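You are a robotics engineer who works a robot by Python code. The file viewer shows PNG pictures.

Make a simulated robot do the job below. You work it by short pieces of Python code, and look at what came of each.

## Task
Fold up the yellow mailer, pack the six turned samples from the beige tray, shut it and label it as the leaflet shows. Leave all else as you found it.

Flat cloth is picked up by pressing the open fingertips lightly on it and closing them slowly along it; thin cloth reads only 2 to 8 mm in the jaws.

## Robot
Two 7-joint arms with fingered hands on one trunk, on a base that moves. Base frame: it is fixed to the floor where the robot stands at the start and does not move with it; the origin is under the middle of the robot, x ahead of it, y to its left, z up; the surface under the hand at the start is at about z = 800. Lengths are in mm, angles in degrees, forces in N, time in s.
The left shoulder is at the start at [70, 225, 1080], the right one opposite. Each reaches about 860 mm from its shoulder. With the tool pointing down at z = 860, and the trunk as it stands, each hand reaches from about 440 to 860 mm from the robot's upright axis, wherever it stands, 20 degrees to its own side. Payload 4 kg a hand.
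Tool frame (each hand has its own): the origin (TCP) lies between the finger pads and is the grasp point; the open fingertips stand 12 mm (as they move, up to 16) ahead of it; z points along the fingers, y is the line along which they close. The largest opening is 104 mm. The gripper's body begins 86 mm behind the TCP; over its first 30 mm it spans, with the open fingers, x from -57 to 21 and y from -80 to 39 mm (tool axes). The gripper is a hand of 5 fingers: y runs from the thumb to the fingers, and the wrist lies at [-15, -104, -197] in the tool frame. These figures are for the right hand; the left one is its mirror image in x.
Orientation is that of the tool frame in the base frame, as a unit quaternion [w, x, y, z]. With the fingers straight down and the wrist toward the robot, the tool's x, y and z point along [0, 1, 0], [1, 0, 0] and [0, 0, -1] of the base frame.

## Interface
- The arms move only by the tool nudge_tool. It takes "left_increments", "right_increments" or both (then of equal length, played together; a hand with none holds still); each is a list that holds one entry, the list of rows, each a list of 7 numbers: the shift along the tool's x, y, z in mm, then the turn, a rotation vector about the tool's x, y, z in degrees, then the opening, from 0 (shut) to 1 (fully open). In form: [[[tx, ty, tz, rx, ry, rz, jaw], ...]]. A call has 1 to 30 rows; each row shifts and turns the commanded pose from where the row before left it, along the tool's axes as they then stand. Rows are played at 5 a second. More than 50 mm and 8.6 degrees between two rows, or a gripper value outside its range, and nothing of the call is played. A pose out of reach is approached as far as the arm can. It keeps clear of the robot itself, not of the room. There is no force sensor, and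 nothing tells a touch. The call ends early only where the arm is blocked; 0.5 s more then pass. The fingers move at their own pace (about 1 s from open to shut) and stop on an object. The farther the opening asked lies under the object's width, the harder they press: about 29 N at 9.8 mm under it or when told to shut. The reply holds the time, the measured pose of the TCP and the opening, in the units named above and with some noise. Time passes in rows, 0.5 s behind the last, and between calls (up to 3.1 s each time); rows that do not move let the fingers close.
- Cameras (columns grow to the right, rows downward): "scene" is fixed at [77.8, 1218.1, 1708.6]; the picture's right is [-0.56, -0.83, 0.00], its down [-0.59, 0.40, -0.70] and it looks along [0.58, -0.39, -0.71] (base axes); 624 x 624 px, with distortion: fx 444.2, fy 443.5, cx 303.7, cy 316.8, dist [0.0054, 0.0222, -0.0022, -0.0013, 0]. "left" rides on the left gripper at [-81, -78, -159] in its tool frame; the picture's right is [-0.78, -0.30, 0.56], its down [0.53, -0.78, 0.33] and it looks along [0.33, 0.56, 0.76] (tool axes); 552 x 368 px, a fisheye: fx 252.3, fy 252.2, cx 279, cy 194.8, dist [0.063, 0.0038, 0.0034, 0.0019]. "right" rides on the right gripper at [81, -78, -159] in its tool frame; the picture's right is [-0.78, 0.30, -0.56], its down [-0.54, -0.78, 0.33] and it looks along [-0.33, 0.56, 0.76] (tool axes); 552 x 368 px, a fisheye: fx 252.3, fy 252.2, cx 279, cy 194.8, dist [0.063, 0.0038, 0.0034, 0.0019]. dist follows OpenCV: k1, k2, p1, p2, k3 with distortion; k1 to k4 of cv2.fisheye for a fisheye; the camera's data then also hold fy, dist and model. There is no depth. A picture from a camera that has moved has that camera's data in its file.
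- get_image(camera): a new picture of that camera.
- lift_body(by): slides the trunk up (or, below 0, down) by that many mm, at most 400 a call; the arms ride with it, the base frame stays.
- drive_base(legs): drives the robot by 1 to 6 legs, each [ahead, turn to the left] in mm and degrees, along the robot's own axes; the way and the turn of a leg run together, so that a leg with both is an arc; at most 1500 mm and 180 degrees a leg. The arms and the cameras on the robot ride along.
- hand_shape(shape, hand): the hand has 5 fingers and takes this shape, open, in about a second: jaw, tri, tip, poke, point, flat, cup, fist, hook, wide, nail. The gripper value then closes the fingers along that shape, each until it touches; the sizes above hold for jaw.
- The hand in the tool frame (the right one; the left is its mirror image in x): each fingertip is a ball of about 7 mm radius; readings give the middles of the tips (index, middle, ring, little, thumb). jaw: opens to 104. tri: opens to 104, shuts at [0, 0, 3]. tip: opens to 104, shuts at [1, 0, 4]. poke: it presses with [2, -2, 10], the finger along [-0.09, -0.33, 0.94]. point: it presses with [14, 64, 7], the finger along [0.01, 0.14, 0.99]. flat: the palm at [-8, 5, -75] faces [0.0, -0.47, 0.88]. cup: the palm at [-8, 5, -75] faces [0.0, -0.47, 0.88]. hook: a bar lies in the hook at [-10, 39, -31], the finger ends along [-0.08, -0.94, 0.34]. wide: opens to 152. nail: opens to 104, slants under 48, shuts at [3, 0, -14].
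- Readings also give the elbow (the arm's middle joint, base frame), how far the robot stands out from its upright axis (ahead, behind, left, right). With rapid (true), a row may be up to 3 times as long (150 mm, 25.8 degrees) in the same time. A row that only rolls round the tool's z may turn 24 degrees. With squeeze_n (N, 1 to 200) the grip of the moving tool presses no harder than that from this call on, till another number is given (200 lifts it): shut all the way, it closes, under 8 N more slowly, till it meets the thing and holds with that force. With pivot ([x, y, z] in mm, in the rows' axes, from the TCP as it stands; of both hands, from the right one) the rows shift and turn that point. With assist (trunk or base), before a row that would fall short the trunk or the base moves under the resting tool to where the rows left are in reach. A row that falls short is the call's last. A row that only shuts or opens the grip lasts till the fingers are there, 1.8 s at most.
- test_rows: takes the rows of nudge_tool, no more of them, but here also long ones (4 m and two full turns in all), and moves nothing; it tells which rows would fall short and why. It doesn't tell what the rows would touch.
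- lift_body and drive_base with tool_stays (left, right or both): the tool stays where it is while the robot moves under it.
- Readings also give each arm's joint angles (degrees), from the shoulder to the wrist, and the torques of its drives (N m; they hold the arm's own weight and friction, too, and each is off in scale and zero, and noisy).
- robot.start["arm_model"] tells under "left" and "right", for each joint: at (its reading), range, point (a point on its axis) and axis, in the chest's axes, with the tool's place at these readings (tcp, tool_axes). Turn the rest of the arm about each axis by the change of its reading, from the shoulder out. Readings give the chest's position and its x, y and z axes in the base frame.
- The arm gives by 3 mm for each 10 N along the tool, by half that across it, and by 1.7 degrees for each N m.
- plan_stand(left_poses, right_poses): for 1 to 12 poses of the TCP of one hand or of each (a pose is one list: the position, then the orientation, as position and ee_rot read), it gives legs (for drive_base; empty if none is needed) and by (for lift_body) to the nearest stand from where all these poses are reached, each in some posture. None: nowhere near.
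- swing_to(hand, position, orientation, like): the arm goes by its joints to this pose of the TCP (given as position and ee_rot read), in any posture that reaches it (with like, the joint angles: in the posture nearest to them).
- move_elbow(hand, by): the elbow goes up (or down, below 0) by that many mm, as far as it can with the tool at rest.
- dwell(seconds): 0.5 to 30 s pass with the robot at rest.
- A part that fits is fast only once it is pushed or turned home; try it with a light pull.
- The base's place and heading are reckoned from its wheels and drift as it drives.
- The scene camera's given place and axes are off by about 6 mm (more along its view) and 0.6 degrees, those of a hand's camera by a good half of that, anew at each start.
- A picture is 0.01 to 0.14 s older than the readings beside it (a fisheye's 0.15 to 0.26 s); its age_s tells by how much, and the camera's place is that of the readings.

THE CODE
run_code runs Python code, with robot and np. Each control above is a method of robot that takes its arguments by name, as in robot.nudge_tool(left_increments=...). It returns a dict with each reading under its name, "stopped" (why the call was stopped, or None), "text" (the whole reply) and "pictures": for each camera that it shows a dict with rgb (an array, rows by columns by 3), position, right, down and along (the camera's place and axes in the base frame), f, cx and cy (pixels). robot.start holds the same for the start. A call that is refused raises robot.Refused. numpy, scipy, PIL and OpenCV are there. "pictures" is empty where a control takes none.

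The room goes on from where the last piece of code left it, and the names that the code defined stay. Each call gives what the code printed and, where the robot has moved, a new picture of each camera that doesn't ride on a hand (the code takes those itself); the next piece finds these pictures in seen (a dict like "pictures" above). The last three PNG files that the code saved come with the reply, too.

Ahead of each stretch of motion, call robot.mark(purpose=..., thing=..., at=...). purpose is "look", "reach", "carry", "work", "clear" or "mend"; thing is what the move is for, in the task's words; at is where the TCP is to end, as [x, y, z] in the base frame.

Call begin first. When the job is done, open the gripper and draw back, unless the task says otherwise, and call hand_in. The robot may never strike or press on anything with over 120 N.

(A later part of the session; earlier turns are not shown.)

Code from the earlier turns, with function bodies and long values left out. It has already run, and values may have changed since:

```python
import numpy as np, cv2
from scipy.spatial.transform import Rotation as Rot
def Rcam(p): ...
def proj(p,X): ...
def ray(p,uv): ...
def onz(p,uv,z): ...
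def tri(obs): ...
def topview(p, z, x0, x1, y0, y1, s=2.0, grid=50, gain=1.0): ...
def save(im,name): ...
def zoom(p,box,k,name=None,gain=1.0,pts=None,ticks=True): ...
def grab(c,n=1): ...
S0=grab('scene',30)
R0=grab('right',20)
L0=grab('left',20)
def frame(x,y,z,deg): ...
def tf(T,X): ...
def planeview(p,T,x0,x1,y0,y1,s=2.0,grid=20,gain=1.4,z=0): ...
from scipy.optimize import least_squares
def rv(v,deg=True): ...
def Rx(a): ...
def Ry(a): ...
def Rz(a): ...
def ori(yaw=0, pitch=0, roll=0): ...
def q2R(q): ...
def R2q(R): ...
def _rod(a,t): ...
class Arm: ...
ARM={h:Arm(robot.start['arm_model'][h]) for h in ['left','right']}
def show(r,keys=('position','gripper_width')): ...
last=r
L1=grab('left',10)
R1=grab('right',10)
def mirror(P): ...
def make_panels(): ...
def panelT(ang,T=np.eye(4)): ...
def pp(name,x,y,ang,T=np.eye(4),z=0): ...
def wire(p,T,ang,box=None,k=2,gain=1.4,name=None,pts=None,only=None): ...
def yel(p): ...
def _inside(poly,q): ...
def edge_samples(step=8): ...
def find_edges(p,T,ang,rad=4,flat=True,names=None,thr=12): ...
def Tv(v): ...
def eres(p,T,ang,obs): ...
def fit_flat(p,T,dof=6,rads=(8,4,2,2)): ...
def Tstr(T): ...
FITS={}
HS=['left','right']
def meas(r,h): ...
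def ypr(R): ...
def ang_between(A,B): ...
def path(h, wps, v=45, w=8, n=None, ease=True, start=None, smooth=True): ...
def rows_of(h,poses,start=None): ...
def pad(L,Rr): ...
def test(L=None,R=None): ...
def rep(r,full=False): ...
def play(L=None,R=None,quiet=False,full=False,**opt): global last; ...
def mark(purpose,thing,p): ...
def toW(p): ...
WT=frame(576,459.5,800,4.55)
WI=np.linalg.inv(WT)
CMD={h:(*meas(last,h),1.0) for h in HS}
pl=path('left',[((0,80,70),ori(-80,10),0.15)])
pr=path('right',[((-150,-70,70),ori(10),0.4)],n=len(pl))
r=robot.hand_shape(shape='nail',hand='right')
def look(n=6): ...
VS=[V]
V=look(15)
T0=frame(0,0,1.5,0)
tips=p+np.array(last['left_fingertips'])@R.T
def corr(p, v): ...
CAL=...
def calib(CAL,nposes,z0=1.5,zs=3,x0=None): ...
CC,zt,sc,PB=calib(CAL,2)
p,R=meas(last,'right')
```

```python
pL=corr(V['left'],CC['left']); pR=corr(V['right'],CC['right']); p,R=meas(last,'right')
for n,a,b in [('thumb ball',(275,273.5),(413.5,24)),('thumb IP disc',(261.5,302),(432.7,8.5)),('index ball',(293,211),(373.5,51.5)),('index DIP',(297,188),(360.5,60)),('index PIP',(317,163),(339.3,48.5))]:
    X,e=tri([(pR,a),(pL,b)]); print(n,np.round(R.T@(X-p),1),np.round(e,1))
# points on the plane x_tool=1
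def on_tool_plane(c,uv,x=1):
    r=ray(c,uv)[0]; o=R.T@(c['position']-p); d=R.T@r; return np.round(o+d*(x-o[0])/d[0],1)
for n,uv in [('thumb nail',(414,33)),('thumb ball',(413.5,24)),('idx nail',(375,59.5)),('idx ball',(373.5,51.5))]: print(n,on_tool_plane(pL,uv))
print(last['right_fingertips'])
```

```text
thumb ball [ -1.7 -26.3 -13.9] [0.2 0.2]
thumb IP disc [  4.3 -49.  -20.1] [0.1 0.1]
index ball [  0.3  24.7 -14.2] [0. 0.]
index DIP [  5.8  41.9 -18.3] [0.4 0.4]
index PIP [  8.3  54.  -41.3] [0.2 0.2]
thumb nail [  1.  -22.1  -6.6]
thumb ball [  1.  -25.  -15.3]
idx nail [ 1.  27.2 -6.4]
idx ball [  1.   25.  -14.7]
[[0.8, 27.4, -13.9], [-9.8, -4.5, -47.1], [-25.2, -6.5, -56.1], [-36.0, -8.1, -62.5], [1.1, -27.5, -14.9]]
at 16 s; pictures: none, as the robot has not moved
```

```python
def shiftW(T):
    global WT,WI
    WT=WT@T; WI=np.linalg.inv(WT); Ti=np.linalg.inv(T)
    for h in HS: CMD[h]=(tf(Ti,CMD[h][0]),Ti[:3,:3]@CMD[h][1],CMD[h][2])
shiftW(frame(1.1,2.3,0,-0.3))
def look(n=6,cams=('left','right','scene')):
    V={}
    for c in cams:
        p=toW(grab(c,n)); V[c]=corr(p,CC[c]) if c in CC else p
        V[c]['raw']=p
    return V
# scene camera: corrected so that the blank's first picture falls on the blank's place
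Ts=WI@FITS['S0'][1]; D=frame(0,0,1.5,0)@np.linalg.inv(Ts); s0=toW(S0)
pos=tf(D,s0['position']); Rn=Rcam(s0)@D[:3,:3].T
CC['scene']=np.r_[Rcam(s0)@(pos-s0['position']),np.degrees(Rot.from_matrix(Rcam(s0)@Rn.T).as_rotvec())]
print(CC['scene'], Tstr(fit_flat(corr(s0,CC['scene']),frame(0,0,1.5,0),6,(2,2))[0]))
CAMOFF={'left':np.array([-80.6,-78.,-159.]),'right':np.array([81.,-78.4,-158.7])}
def campose(h):
    p=toW(robot.get_image(camera=h)['pictures'][h]); return p
RC={h:None for h in HS}
for h,s in [('left',1),('right',-1)]:
    M=np.array([[-0.7764,-0.2968*s,0.5559*s],[0.535*s,-0.7766,0.3326],[0.333*s,0.5557,0.7618]]); RC[h]=Rot.from_matrix(M).as_matrix()
def tcp_from_cam(h,p=None):
    p=p or campose(h); R=Rot.from_matrix(Rcam(p).T@RC[h]).as_matrix(); return p['position']-R@CAMOFF[h],R
def st(r=None):
    r=r or last
    for h in HS:
        p,R=tcp_from_cam(h); pm,_=meas(r,h)
        print(' ',h[0],'cmd',np.round(CMD[h][0],1),'cam dev',np.round(p-CMD[h][0],1),'rot',np.round(np.degrees(Rot.from_matrix(R@CMD[h][1].T).as_rotvec()),2),'meas dev',np.round(pm-CMD[h][0],1),'w',r[h+'_gripper_width'],'idx',r[h+'_fingertips'][0],'th',r[h+'_fingertips'][4],'tq',r[h+'_joint torques'])
st()
mark('reach','yellow mailer: floor panel and front wall',(-144,-70,-4))
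pl=path('left',[((0,80,20),ori(-80,10),0.15)],v=20); pr=path('right',[((-144,-70,1),ori(5,5),0.4)],v=20)
play(pl,pr); st()
```

```text
[-1.38589856  5.01038119 -4.06636243  0.06949541 -0.44261847 -0.27865706] ([0.0, -0.0, 1.5], [-0.0, -0.0, -0.0])
  l cmd [-1.5 77.7 70. ] cam dev [-0.2 -2.9  0.5] rot [-0.2   0.1   0.08] meas dev [-1.3 -2.1  0. ] w 15.7 idx [-5.7, 16.0, 4.1] th [0.4, -14.1, 3.0] tq [12.61, 4.13, 5.08, 5.84, 0.52, 0.75, 0.1]
  r cmd [-150.7  -73.1   70. ] cam dev [-2.  -0.3 -0.5] rot [ 0.16 -0.06 -0.07] meas dev [-1.  -0.7 -1.3] w 41.3 idx [0.8, 27.4, -13.9] th [1.1, -27.5, -14.9] tq [7.08, 3.05, 5.5, 2.2, -0.5, -0.03, 0.01]
t=17.9 stopped=None
 l p=[-1.6 78.1 21. ] dev=[-1.6 -1.9  1. ] ypr=[-79.8   9.9  -0.1] dang=0.2 w=16.0 el=[-276.  376.  172.] q=[ 24.  30. -35.  94.  74. -66. -52.]
 r p=[-144.1  -69.5    1.9] dev=[-0.1  0.5  0.9] ypr=[ 5.   4.7 -0.2] dang=0.4 w=41.4 el=[ -93. -254.  394.] q=[  86.    6. -147.  128. -164.   85.  -34.]
  l cmd [ 0. 80. 20.] cam dev [-0.4 -1.1 -0.7] rot [ 0.09 -0.02  0.11] meas dev [-1.6 -1.9  1. ] w 16.0 idx [-6.3, 14.4, 4.0] th [-0.1, -15.4, 3.2] tq [12.92, 4.03, 4.81, 6.06, 0.64, 0.51, 0.11]
  r cmd [-144.  -70.    1.] cam dev [-0.3 -0.3 -1.6] rot [-0.31  0.16 -0.1 ] meas dev [-0.1  0.5  0.9] w 41.4 idx [1.3, 28.0, -14.1] th [1.1, -27.5, -14.9] tq [7.81, 1.83, 4.16, 1.69, -0.3, 0.48, 0.01]
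at 18 s; pictures: scene
```

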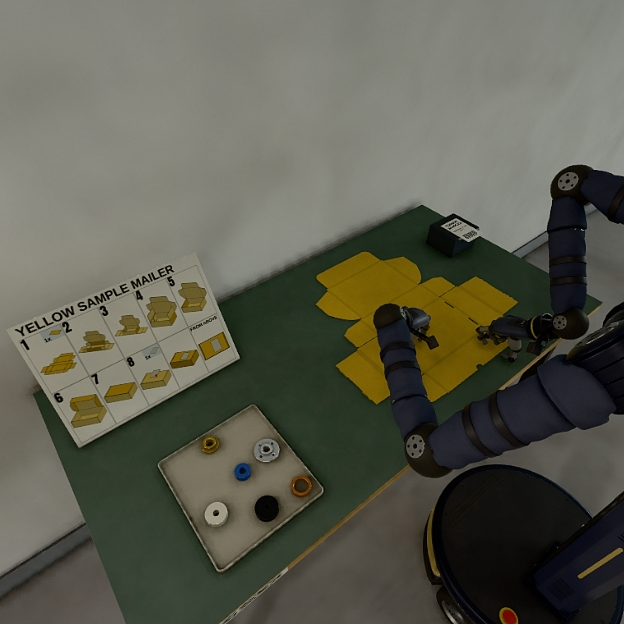

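```python
def chestT(r):
    T=np.eye(4); T[:3,:3]=Rot.from_matrix(np.array(r['chest axes']).T).as_matrix(); T[:3,3]=r['chest position']; return WI@T
def selfmotion(h,r,sign,n=40,st_=4):
    A=ARM[h]; q=np.array(r[h+'_joint angles'],float); p,R=A.fk(q); C=chestT(r); prev=None
    for i in range(n):
        J=A.jac(q); J[:3]/=300; nv=np.linalg.svd(J)[2][-1]
        if prev is None: nv=nv*np.sign(nv[2])*sign
        elif nv@prev<0: nv=-nv
        prev=nv; q=q+nv*st_
        for k in range(3):
            pp_,RR=A.fk(q); J=A.jac(q); J[:3]/=300
            q=q+np.degrees(np.linalg.pinv(J)@np.r_[(p-pp_)/300,Rot.from_matrix(R@RR.T).as_rotvec()])
        if i%5==4: print(np.round(q),np.round(tf(C,A.fk(q,True)[2][3])))
selfmotion('right',last,1,n=55,st_=6)
print(Tstr(chestT(last)))
V=look(8); zoom(V['right'],(0,0,552,368),3,'b.png',1.4); zoom(V['left'],(0,0,552,368),2,'a.png',1.4);
```

```text
[  75.   19. -134.  128. -171.   89.  -52.] [-120. -329.  335.]
[  60.   29. -119.  128. -178.   90.  -70.] [-169. -378.  276.]
[  44.   34. -101.  128. -185.   90.  -85.] [-230. -402.  224.]
[  26.   35.  -83.  128. -191.   88. -100.] [-296. -403.  180.]
[   9.   31.  -66.  128. -197.   84. -116.] [-367. -384.  144.]
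[  -6.   22.  -50.  128. -201.   78. -132.] [-442. -339.  120.]
[ -19.    9.  -36.  128. -205.   71. -150.] [-510. -268.  116.]
[ -28.   -7.  -25.  128. -205.   63. -169.] [-557. -179.  134.]
[ -35.  -24.  -17.  128. -203.   55. -190.] [-573.  -88.  174.]
[ -39.  -40.  -10.  128. -197.   49. -212.] [-559.  -10.  226.]
[ -42.  -56.   -3.  128. -188.   45. -234.] [-523.   48.  282.]
([-485.8, -2.2, 431.4], [-0.99, 0.01, -0.01])
at 18 s; pictures: b.png, a.png
```

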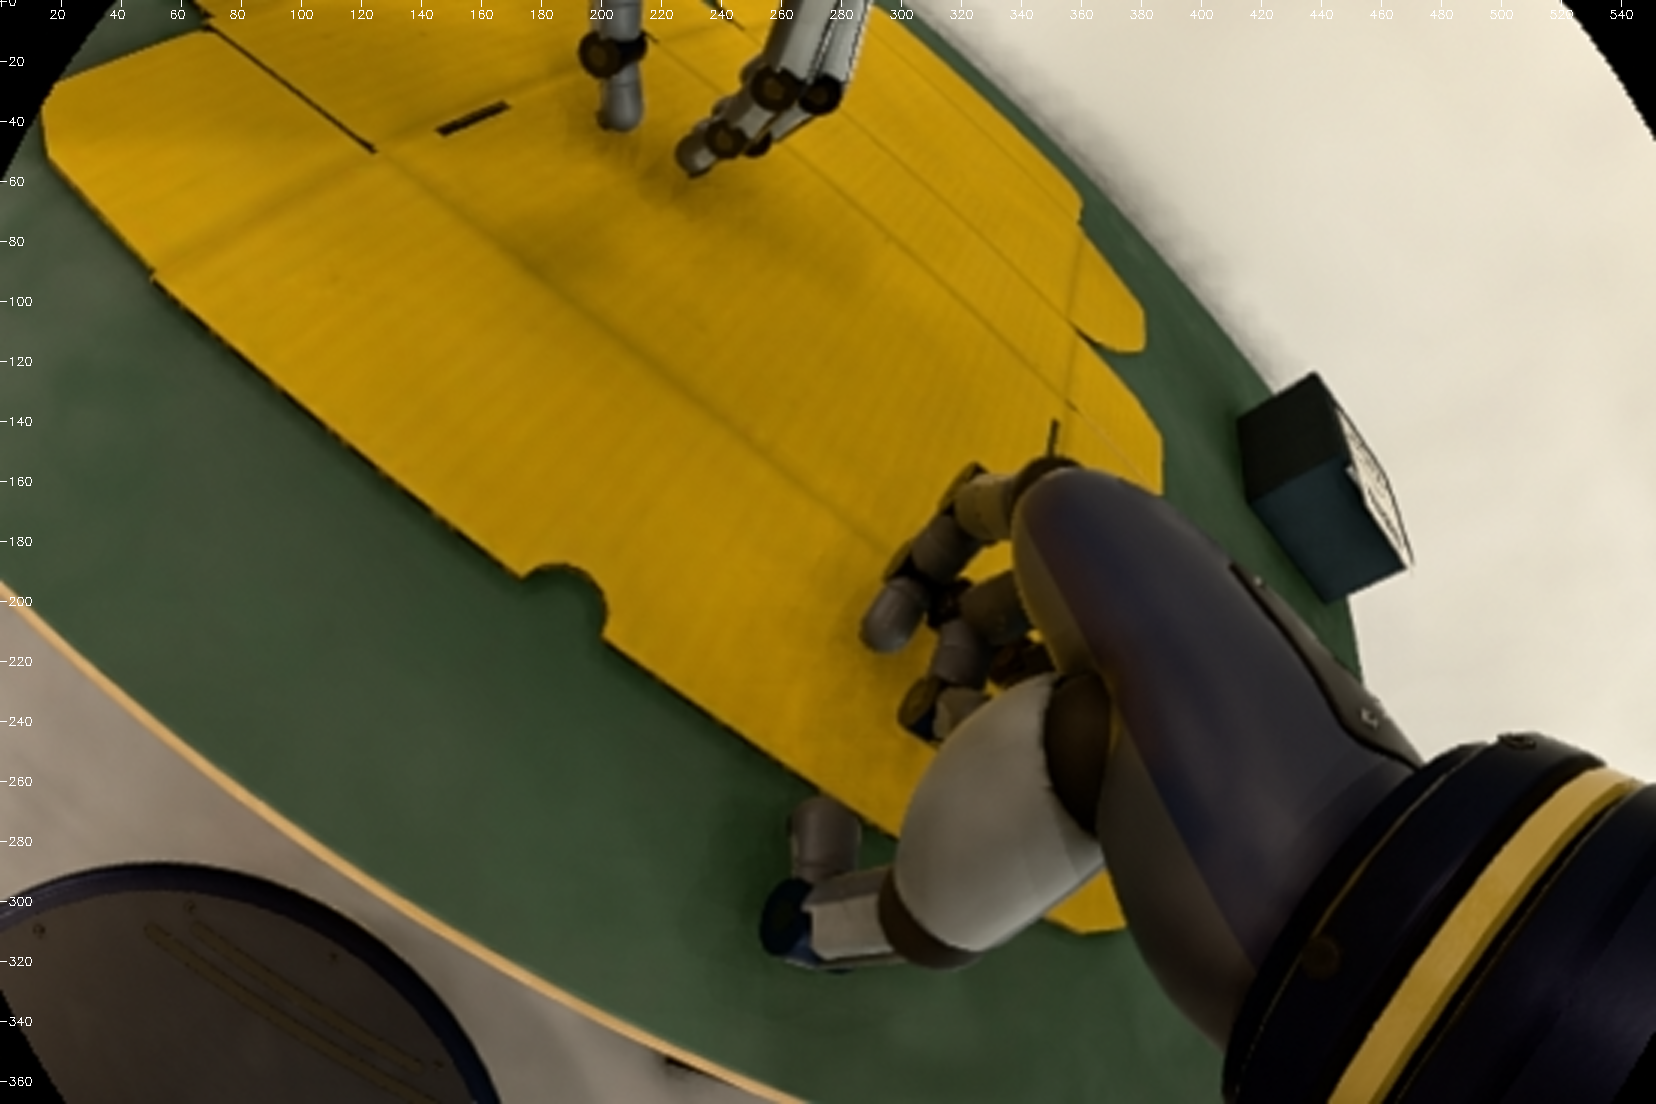

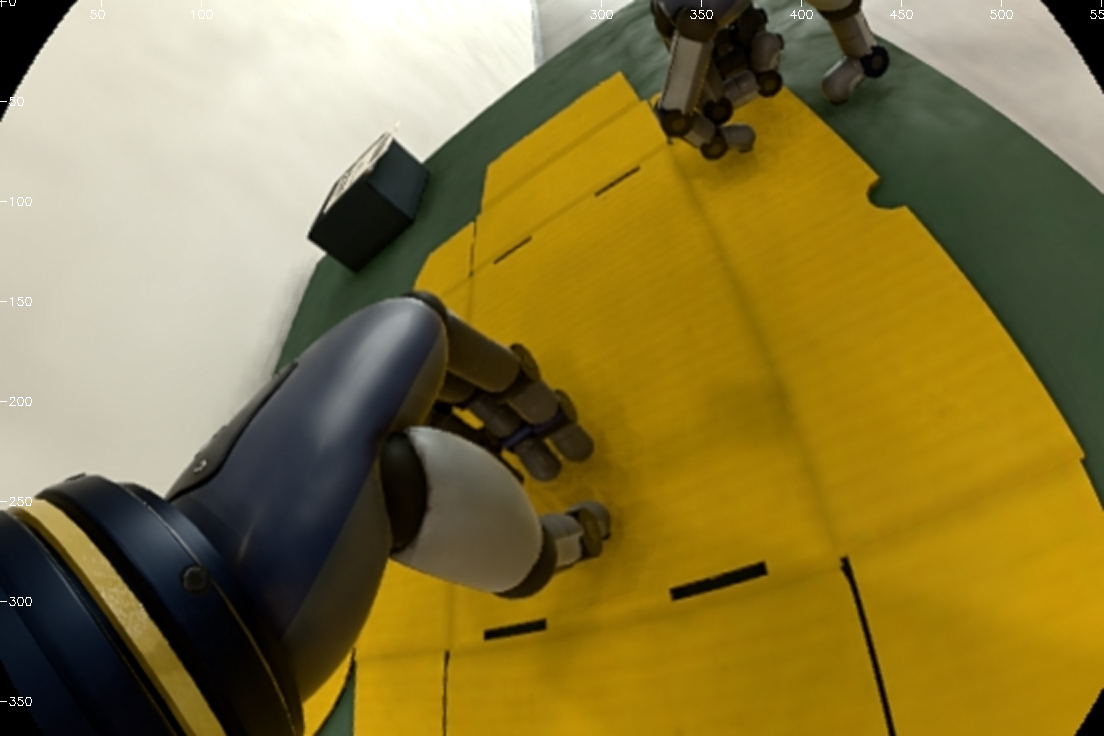

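```python
SIG=np.array([0.45,0.45,0.25,0.25,0.1,0.1,0.05])
def force(h,r,r0,tip=(0,0,0)):
    A=ARM[h]; q=np.array(r[h+'_joint angles'],float); p,R,P,Ax=A.fk(q,True); x=p+R@np.array(tip,float)
    Jv=np.cross(Ax,x-P)/1000; dt=np.array(r[h+'_joint torques'])-np.array(r0[h+'_joint torques'])
    F=np.linalg.lstsq(Jv/SIG[:,None],-dt/SIG,rcond=None)[0]
    return np.round(chestT(r)[:3,:3]@F,1)
def go(L=None,R=None,**kw):
    pk={k:kw.pop(k) for k in ('v','w','n','ease','smooth') if k in kw}
    pl=path('left',L,**pk) if L else None; pr=path('right',R,**pk) if R else None
    return play(pl,pr,**kw)
r0=last; Fl=Fr=np.zeros(3)
for zl,zr in [(17,-2),(15,-3.5),(13.5,-5),(12,-6),(10.5,-7)]:
    L=[((0,80,zl),None,None)] if Fl[2]<6 else None; R=[((-144,-70,zr),None,None)] if Fr[2]<2.5 else None
    if not(L or R): break
    r=go(L,R,quiet=True)
    Fl=force('left',r,r0,(0,-15,8)); Fr=force('right',r,r0,(0,-24,-7))
    print(CMD['left'][0][2],Fl,r['left_fingertips'][4],np.round(meas(r,'left')[0],1),'|',CMD['right'][0][2],Fr,r['right_fingertips'][4],np.round(meas(r,'right')[0],1))
st()
V=look(8); zoom(V['right'],(220,220,340,340),8,'b.png',1.8); zoom(V['left'],(330,0,470,100),9,'a.png',1.8);
```

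```text
17.0 [-0.2  0.8  1.4] [-0.1, -15.4, 3.2] [-1.  79.8 17.1] | -2.0 [-0.8 -0.4  1.6] [1.1, -27.5, -14.9] [-144.   -68.7   -3. ]
15.0 [-0.7  1.3  4.5] [0.1, -15.0, 3.3] [-0.8 80.2 16.7] | -3.5 [-0.3 -0.2  0.7] [1.1, -27.5, -14.9] [-144.1  -69.1   -3. ]
13.5 [-1.5  2.1  8.4] [0.1, -15.0, 3.3] [-1.2 79.8 16.9] | -5.0 [-0.1 -0.4  0.6] [1.1, -27.5, -14.9] [-144.3  -69.2   -4.9]
13.5 [-1.8  2.   7.2] [0.0, -14.8, 1.9] [-1.6 79.  18.7] | -6.0 [0.3 0.1 1.3] [1.1, -27.5, -14.9] [-144.6  -69.1   -5.3]
13.5 [-1.4  1.7  7.3] [0.6, -15.8, 2.2] [-1.6 78.9 18.6] | -7.0 [-0.2 -0.5  3.2] [1.1, -27.5, -14.9] [-144.7  -69.1   -5.4]
  l cmd [ 0.  80.  13.5] cam dev [-0.4 -0.5  3.2] rot [ 0.09 -0.05  0.15] meas dev [-1.6 -1.1  5.1] w 17.5 idx [-6.3, 14.4, 4.0] th [0.6, -15.8, 2.2] tq [10.3, 3.56, 3.27, 4.21, 0.01, 0.39, -0.03]
  r cmd [-144.  -70.   -7.] cam dev [-2.   1.2  1. ] rot [-0.24  0.23 -0.14] meas dev [-0.7  0.9  1.6] w 41.5 idx [1.3, 28.0, -14.1] th [1.1, -27.5, -14.9] tq [7.0, 0.93, 3.46, 1.39, -0.26, 0.3, 0.04]
at 21 s; pictures: scene, b.png, a.png
```

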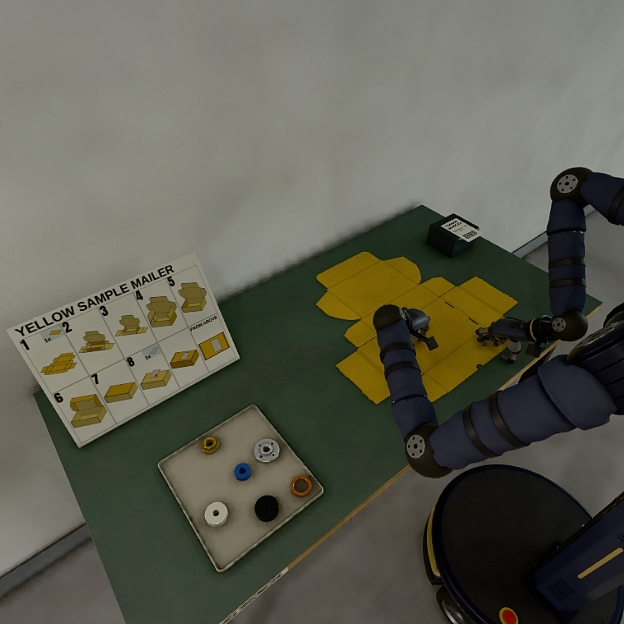

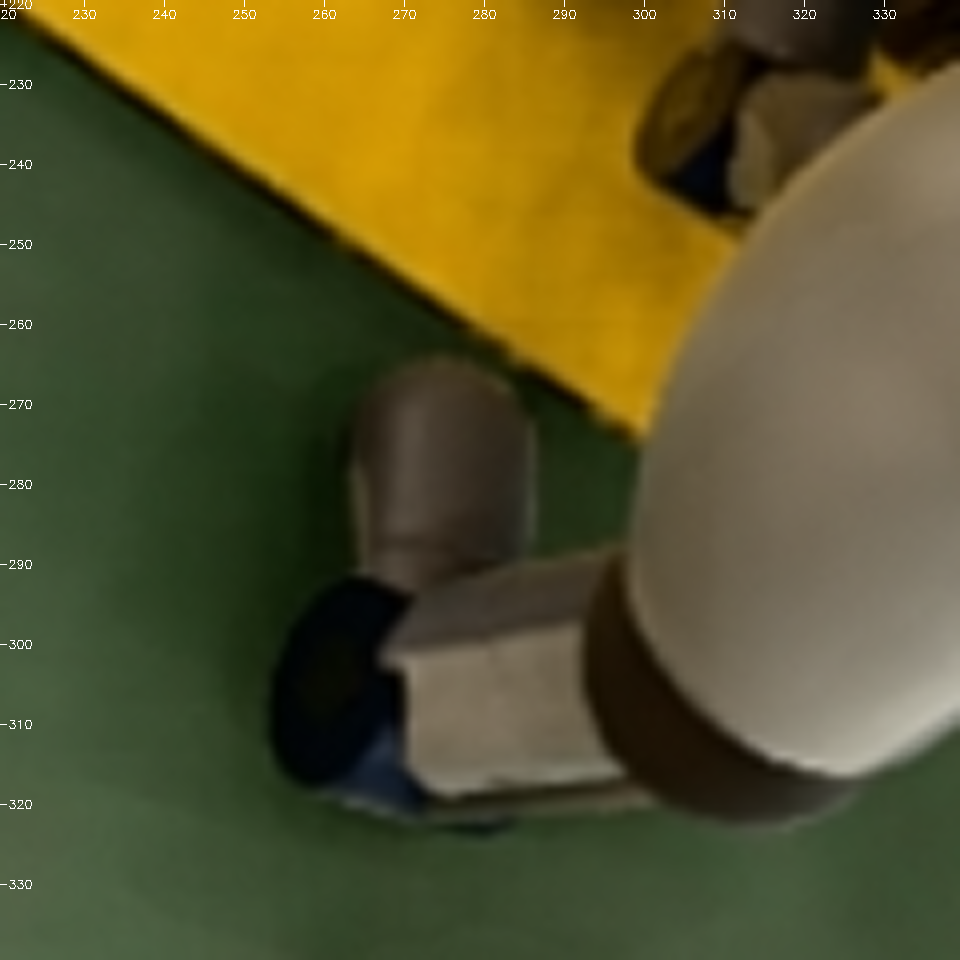

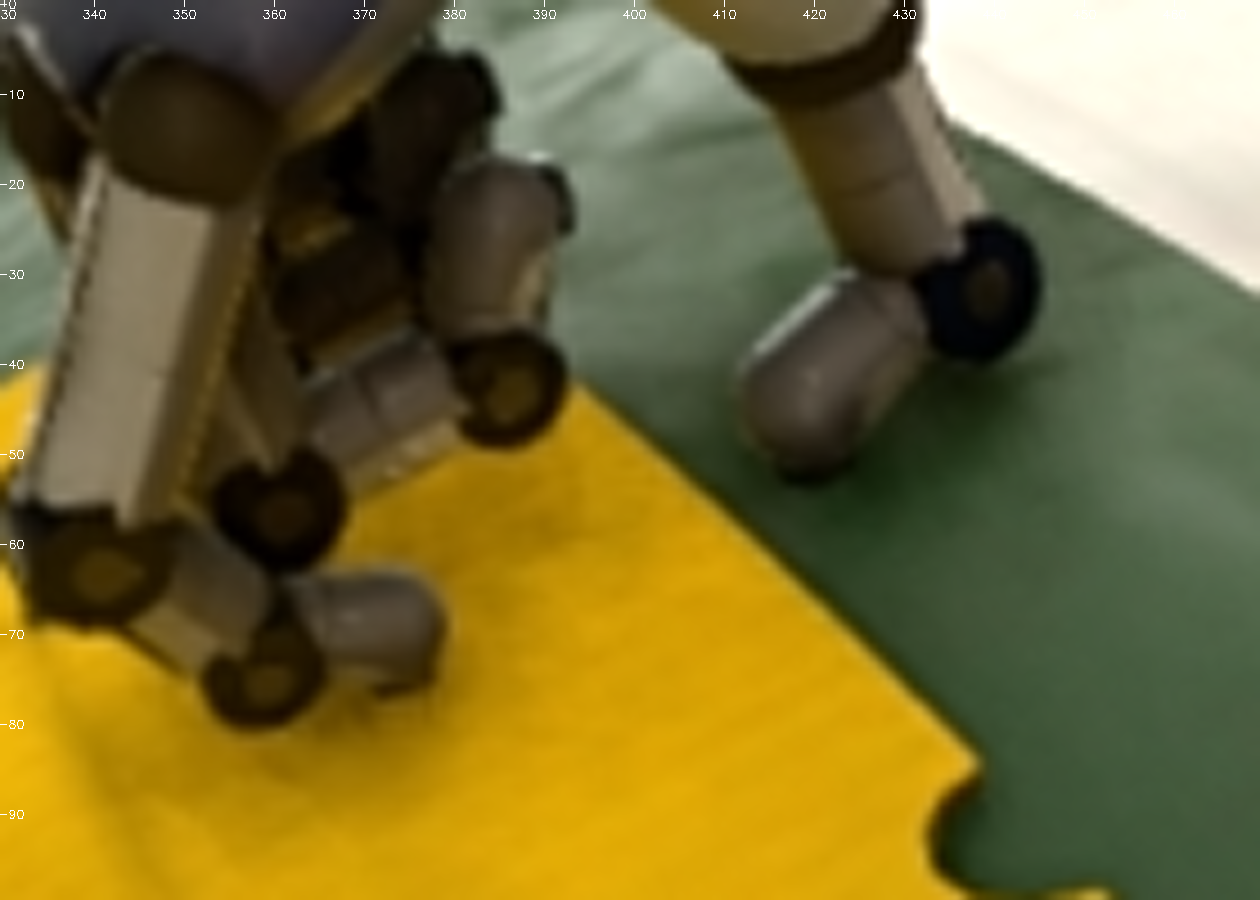

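```python
mark('work','yellow mailer: front wall',(-134,-70,-7))
for x in [-138,-136,-134.5,-133]:
    r=go(None,[((x,-70,-7),None,None)],quiet=True,v=3,ease=False)
    Fl=force('left',r,r0,(0,-15,8)); Fr=force('right',r,r0,(0,-24,-7))
    print(x,Fl,'|',Fr,r['right_fingertips'][4],np.round(meas(r,'right')[0],1))
    if Fr[0]<-4: break
st()
V=look(8); zoom(V['right'],(220,220,340,340),8,'b.png',1.8); zoom(V['left'],(330,0,470,100),9,'a.png',1.8);
```

```text
-138 [-1.   0.9  7.1] | [-1.3 -0.4  3.9] [1.9, -29.2, -15.2] [-139.5  -68.9   -5.7]
-136 [-1.6  1.5  8.9] | [-1.4 -0.7  3.6] [2.2, -29.6, -14.9] [-138.9  -70.2   -4.8]
-134.5 [-1.3  1.2  8.4] | [-1.4  0.1  3.8] [0.6, -29.7, -15.2] [-136.   -68.6   -4.4]
-133 [-1.2  1.6  7.5] | [-2.2 -0.   2.7] [0.6, -29.7, -15.2] [-135.3  -70.    -4.5]
  l cmd [ 0.  80.  13.5] cam dev [-0.5 -0.8  3.5] rot [ 0.08 -0.1   0.14] meas dev [-2.4  0.5  4.5] w 16.5 idx [-6.3, 14.4, 4.0] th [0.1, -16.3, 3.7] tq [9.86, 3.67, 3.33, 4.1, 0.06, 0.34, -0.07]
  r cmd [-133.  -70.   -7.] cam dev [-2.9 -0.4  2.3] rot [-0.35  0.32 -0.04] meas dev [-2.3 -0.   2.5] w 41.7 idx [1.3, 28.0, -14.1] th [0.6, -29.7, -15.2] tq [8.37, 2.75, 3.59, 0.61, -0.38, 0.6, 0.03]
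at 24 s; pictures: scene, b.png, a.png
```

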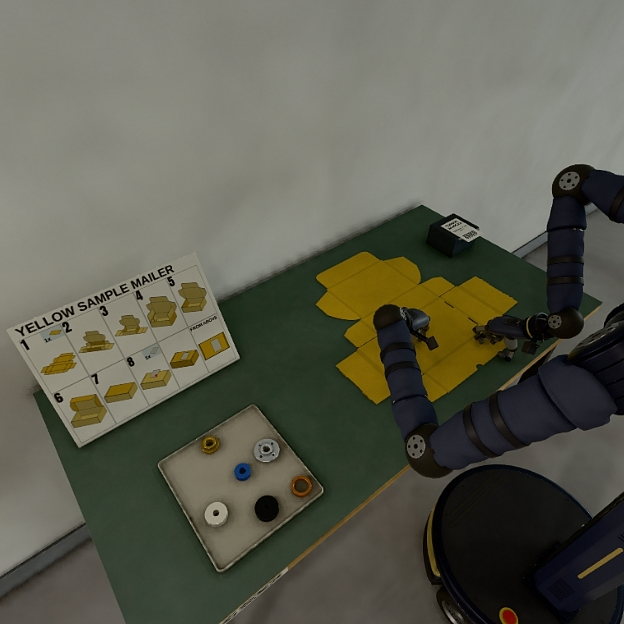

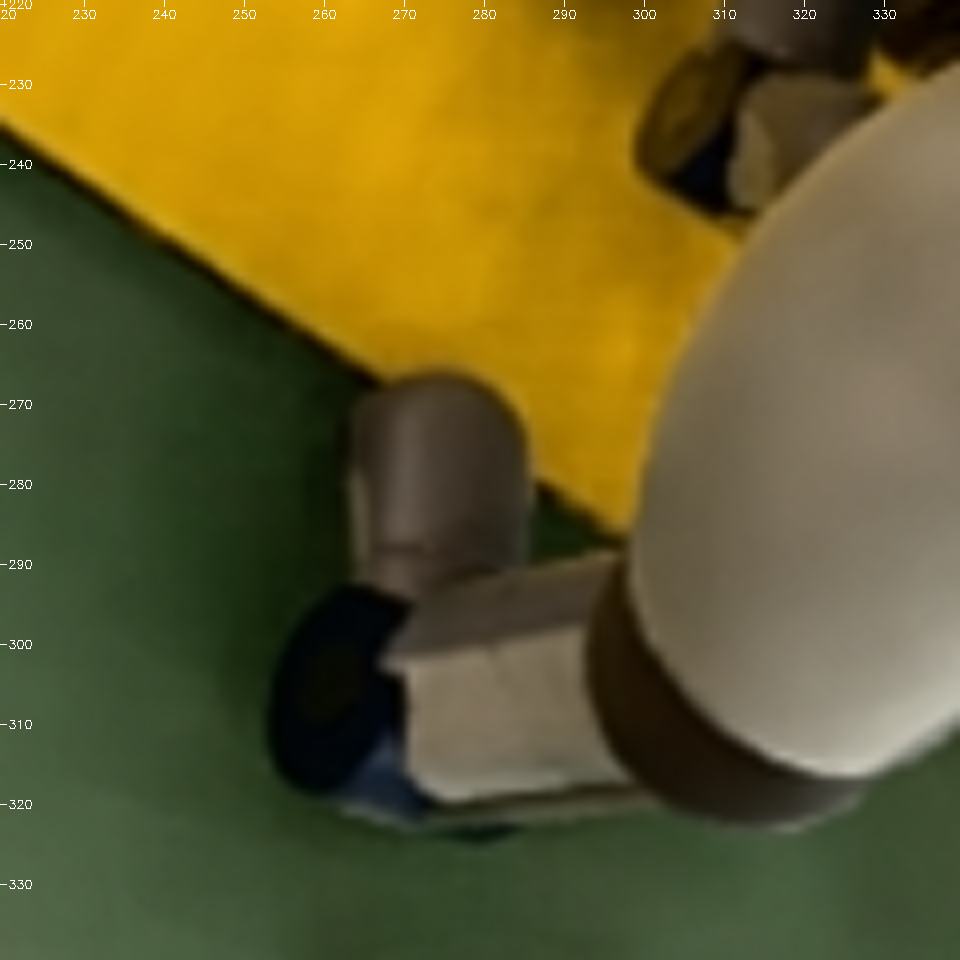

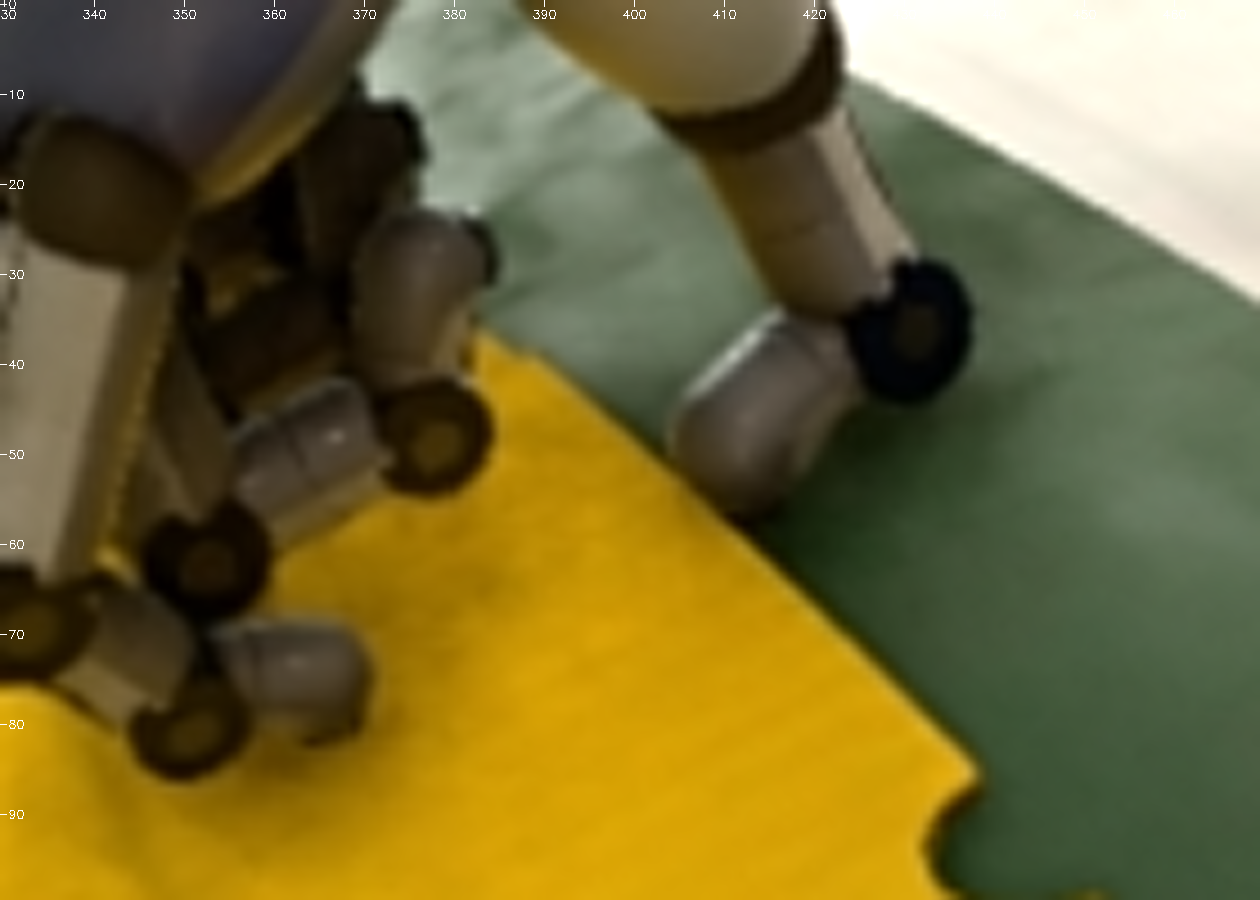

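```python
Va=V
for x in [-130.5,-128]:
    r=go(None,[((x,-70,-7),None,None)],quiet=True,v=3,ease=False)
    Fl=force('left',r,r0,(0,-15,8)); Fr=force('right',r,r0,(0,-24,-7))
    print(x,Fl,'|',Fr,r['right_fingertips'][4],np.round(meas(r,'right')[0],1))
    if Fr[0]<-4: break
st()
V=look(8); zoom(V['right'],(220,220,340,340),8,'b.png',1.8)
a=zoom(Va['left'],(380,20,450,110),9,None,1.8); b=zoom(V['left'],(380,20,450,110),9,None,1.8); save(np.hstack([a,b]),'a.png')
save(128+3*(V['left']['rgb']-Va['left']['rgb']).repeat(2,0).repeat(2,1),'c.png')
```

```text
-130.5 [0.2 0.1 6.1] | [-2.6 -0.3  3.1] [0.6, -29.7, -15.2] [-132.   -70.8   -4.4]
-128 [0.3 0.6 6.5] | [-3.9 -1.   5.7] [0.6, -29.7, -15.2] [-130.7  -70.2   -4.1]
  l cmd [ 0.  80.  13.5] cam dev [-0.5 -1.   3.8] rot [ 0.06 -0.17  0.14] meas dev [-2.4  0.4  4.7] w 16.4 idx [-6.3, 14.4, 4.0] th [0.7, -15.8, 2.7] tq [10.24, 4.1, 3.05, 4.21, 0.11, 0.03, 0.05]
  r cmd [-128.  -70.   -7.] cam dev [-3.1 -1.5  1.8] rot [-0.33  0.34  0.13] meas dev [-2.7 -0.2  2.9] w 41.7 idx [1.3, 28.0, -14.1] th [0.6, -29.7, -15.2] tq [8.45, 2.77, 3.45, -0.29, -0.52, 0.54, 0.04]
at 25 s; pictures: scene, b.png, a.png, c.png
```

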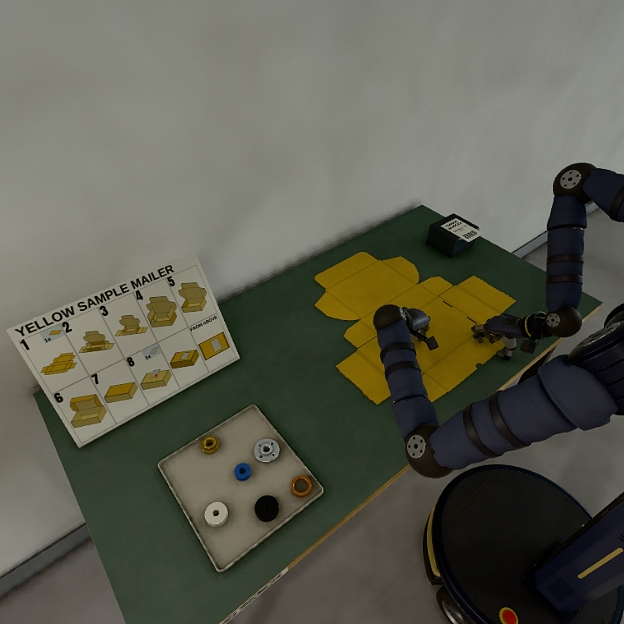

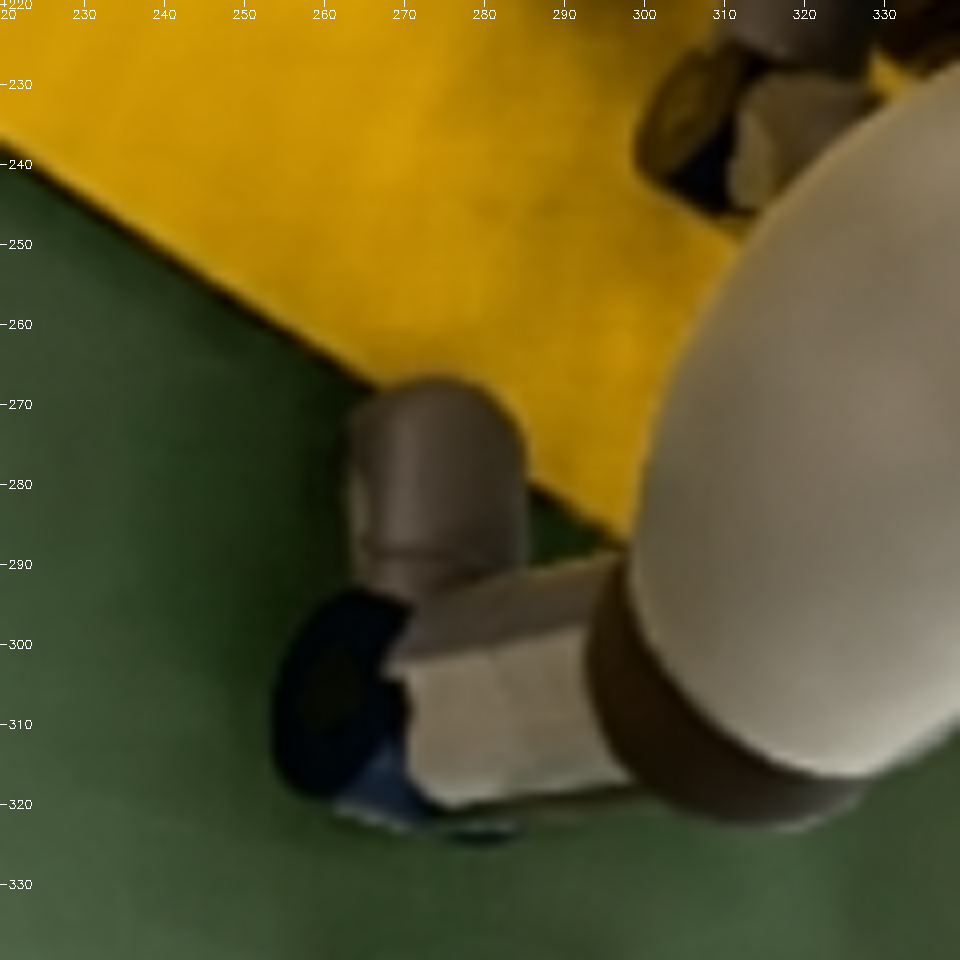

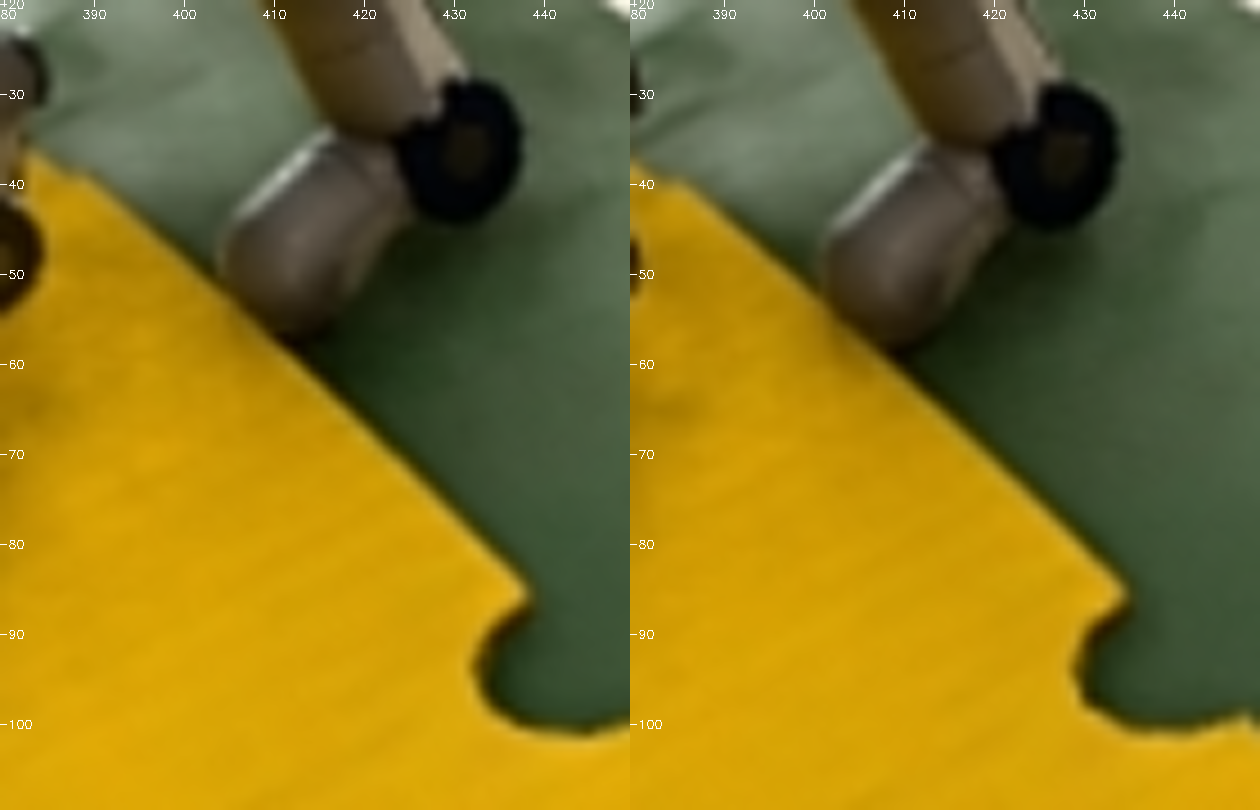

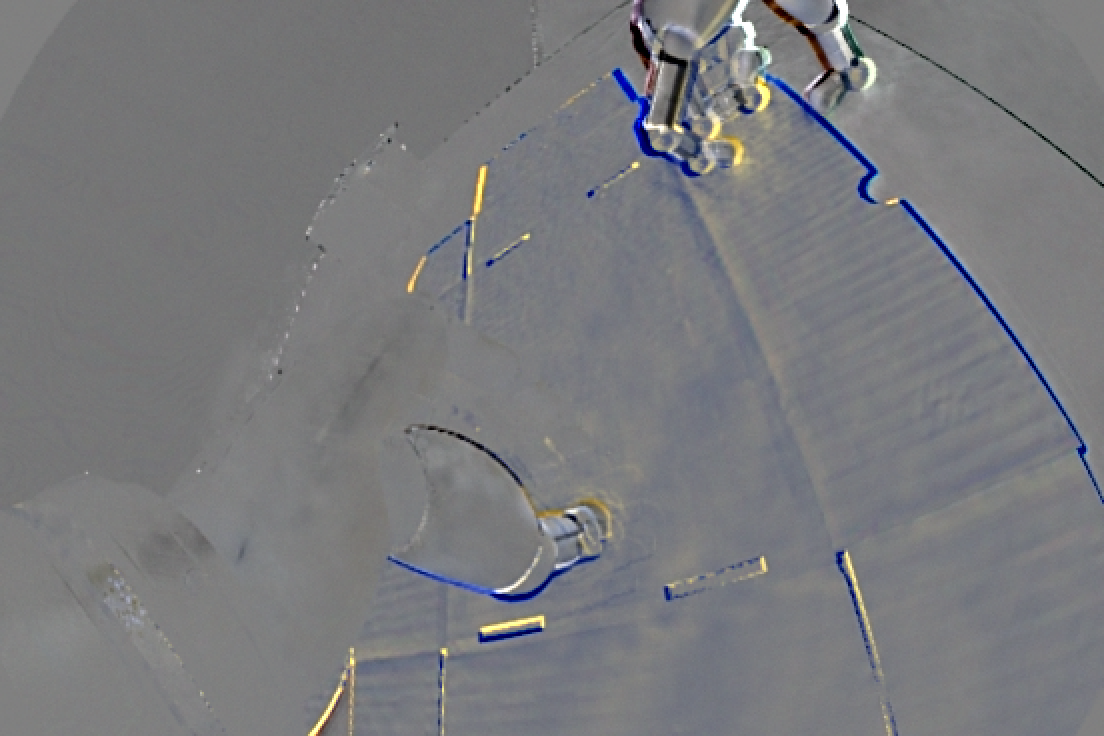

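```python
def fit_box(Vs,T,ang,free,pose=True,rads=(6,3,2),names=None,flat=True,verbose=True):
    ang=dict(ang)
    for rad in rads:
        O=[(p,find_edges(p,T,ang,rad,flat=flat,names=names)) for p in Vs]; O=[(p,o) for p,o in O if o]
        def mk(v):
            a=dict(ang)
            for i,n in enumerate(free): a[n]=ang.get(n,0)+v[3+i]
            return (T@frame(v[0],v[1],0,v[2]) if pose else T),a
        s=least_squares(lambda v:np.concatenate([eres(p,*mk(v),o) for p,o in O]+[v*1e-2]),np.zeros(3+len(free)),loss='cauchy',f_scale=0.5 if rad<5 else 1.5)
        T,ang=mk(s.x)
    if verbose: print(Tstr(T),{k:round(float(v),1) for k,v in ang.items()},[len(o) for p,o in O],round(float(np.median(np.abs(s.fun))),2))
    return T,ang
for c in V: fit_box([V[c]],frame(0,0,1.5,0),{},['front'])
r=go(None,[((-127,-70,-1),None,None),((-125,-70,8),None,None)],v=4,ease=False); st()
print(force('right',r,r0,(0,-24,-7)))
Va=V; V=look(8); zoom(V['right'],(220,220,340,340),8,'b.png',1.8)
a=zoom(Va['left'],(380,0,450,110),9,None,1.8); b=zoom(V['left'],(380,0,450,110),9,None,1.8); save(np.hstack([a,b]),'a.png')
```

```text
([3.3, 6.0, 1.5], [0.81, 0.0, 0.0]) {'front': -0.9} [77] 0.08
([2.5, 1.2, 1.5], [0.89, 0.0, 0.0]) {'front': 2.6} [95] 0.18
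([2.5, 0.7, 1.5], [0.88, 0.0, 0.0]) {'front': 1.3} [210] 0.1
t=26.4 stopped=None
 l p=[ 0.2 79.3 17.5] dev=[ 0.2 -0.7  4. ] ypr=[-79.9   9.9   0.3] dang=0.3 w=15.3 el=[-275.  377.  173.] q=[ 24.  30. -35.  93.  74. -66. -53.]
 r p=[-125.2  -70.6    7.6] dev=[-0.2 -0.6 -0.4] ypr=[5. 5. 0.] dang=0.0 w=41.7 el=[ -94. -268.  405.] q=[  88.    8. -145.  127. -164.   81.  -36.]
  l cmd [ 0.  80.  13.5] cam dev [-1.2 -0.1  5.3] rot [ 0.04 -0.13  0.17] meas dev [ 0.2 -0.7  4. ] w 15.3 idx [-6.3, 14.4, 4.0] th [-0.5, -16.4, 2.5] tq [9.52, 3.63, 2.54, 4.09, 0.22, -0.16, 0.06]
  r cmd [-125.  -70.    8.] cam dev [-0.2 -0.4 -0.4] rot [ 0.12 -0.09 -0.  ] meas dev [-0.2 -0.6 -0.4] w 41.7 idx [1.3, 28.0, -14.1] th [2.5, -28.8, -15.2] tq [8.24, 2.14, 4.22, 1.39, -0.32, 0.37, 0.02]
[-0.5 -0.4  1. ]
at 26 s; pictures: scene, b.png, a.png
```

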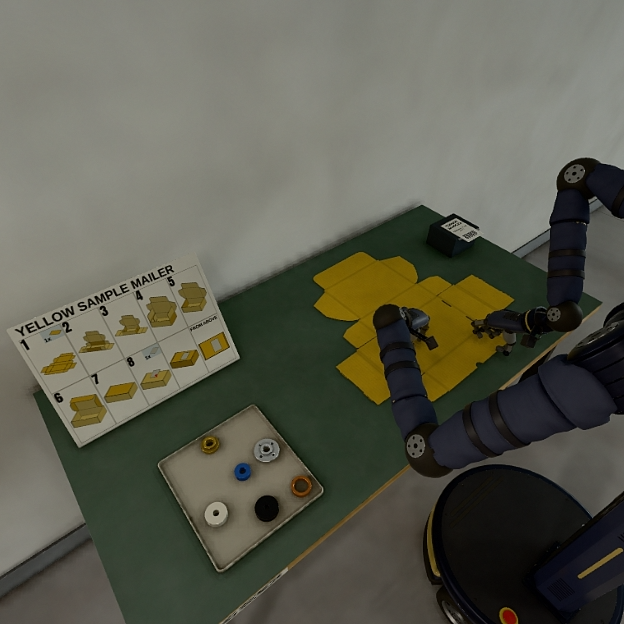

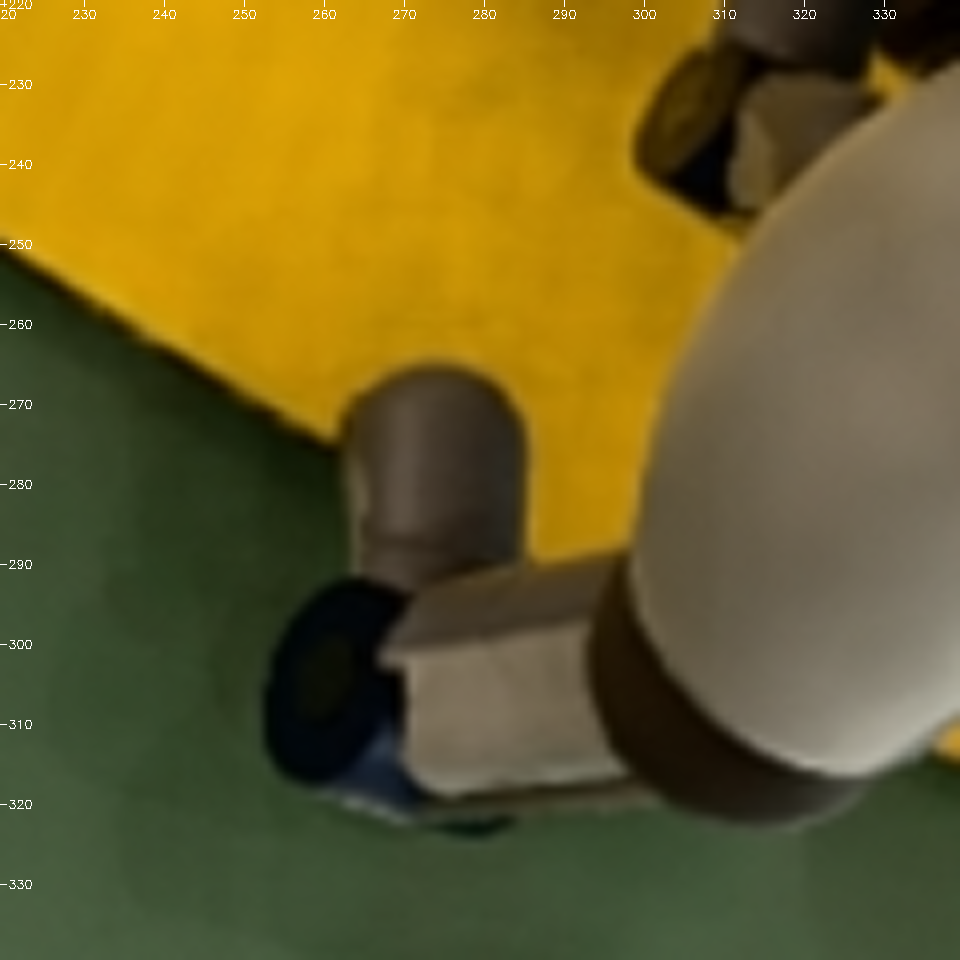

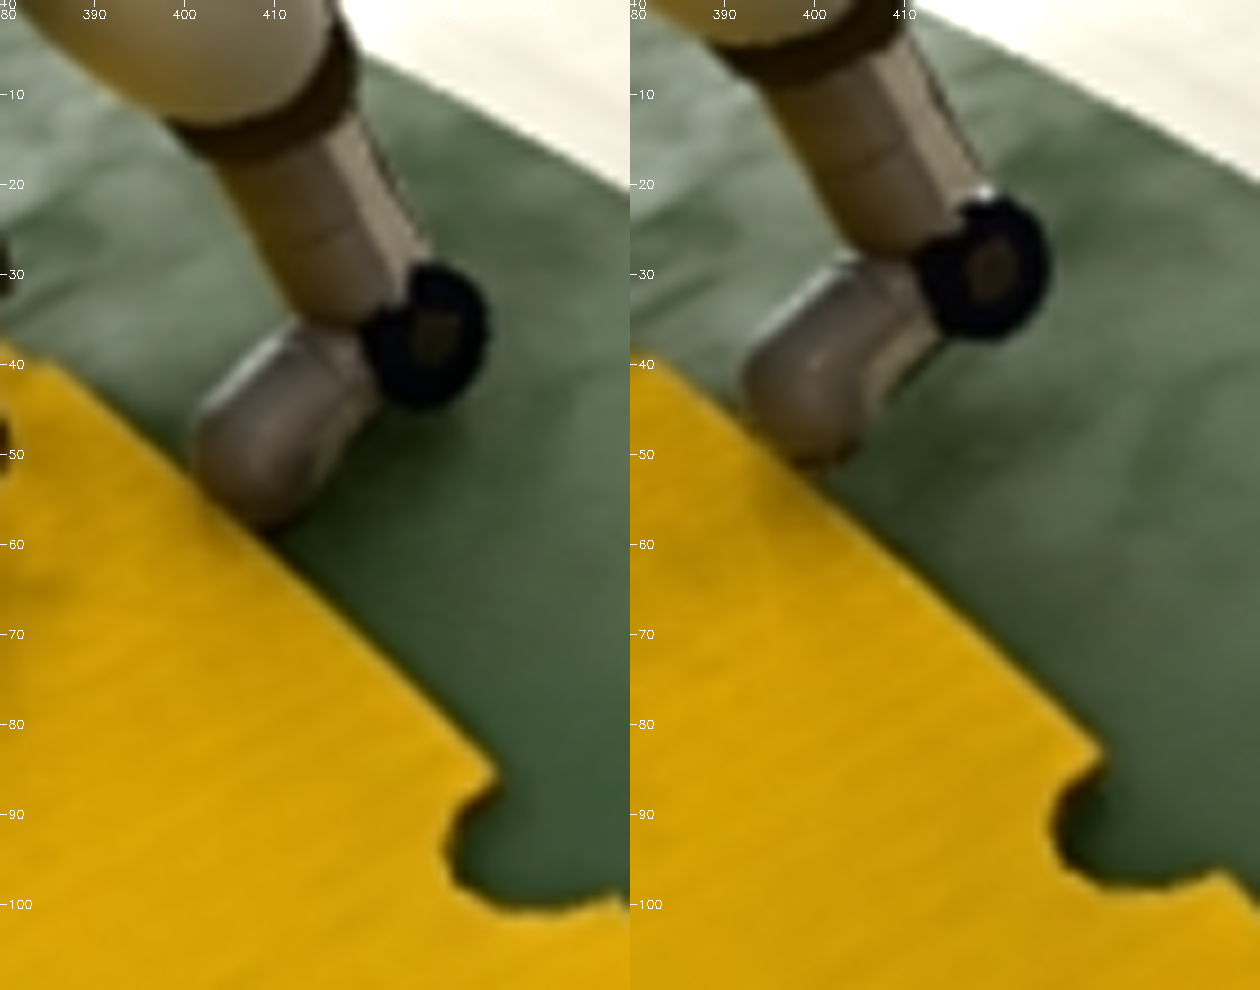

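```python
for c in V: TB,A=fit_box([V[c]],frame(2.5,1,1.5,0.9),{},['front'])
TB,A=fit_box(list(V.values()),frame(2.5,1,1.5,0.9),{},['front'])
wire(V['right'],TB,{},(0,0,400,368),4,name='a.png'); wire(V['left'],TB,{},(200,0,552,368),4,name='b.png')
# left camera stood still: compare with the picture before
a=Va['left']['rgb']; b=V['left']['rgb']; save(128+2*(b-a).repeat(2,0).repeat(2,1),'c.png')
```

```text
([4.9, 1.8, 1.5], [1.54, 0.0, 0.0]) {'front': 4.3} [78] 0.11
([7.9, 2.8, 1.5], [1.46, 0.0, 0.0]) {'front': 0.0} [101] 0.09
([4.6, 0.6, 1.5], [1.68, 0.0, 0.0]) {'front': 2.0} [209] 0.11
([5.0, 1.1, 1.5], [1.63, 0.0, 0.0]) {'front': 4.5} [77, 101, 210] 0.24
at 26 s; pictures: a.png, b.png, c.png
```

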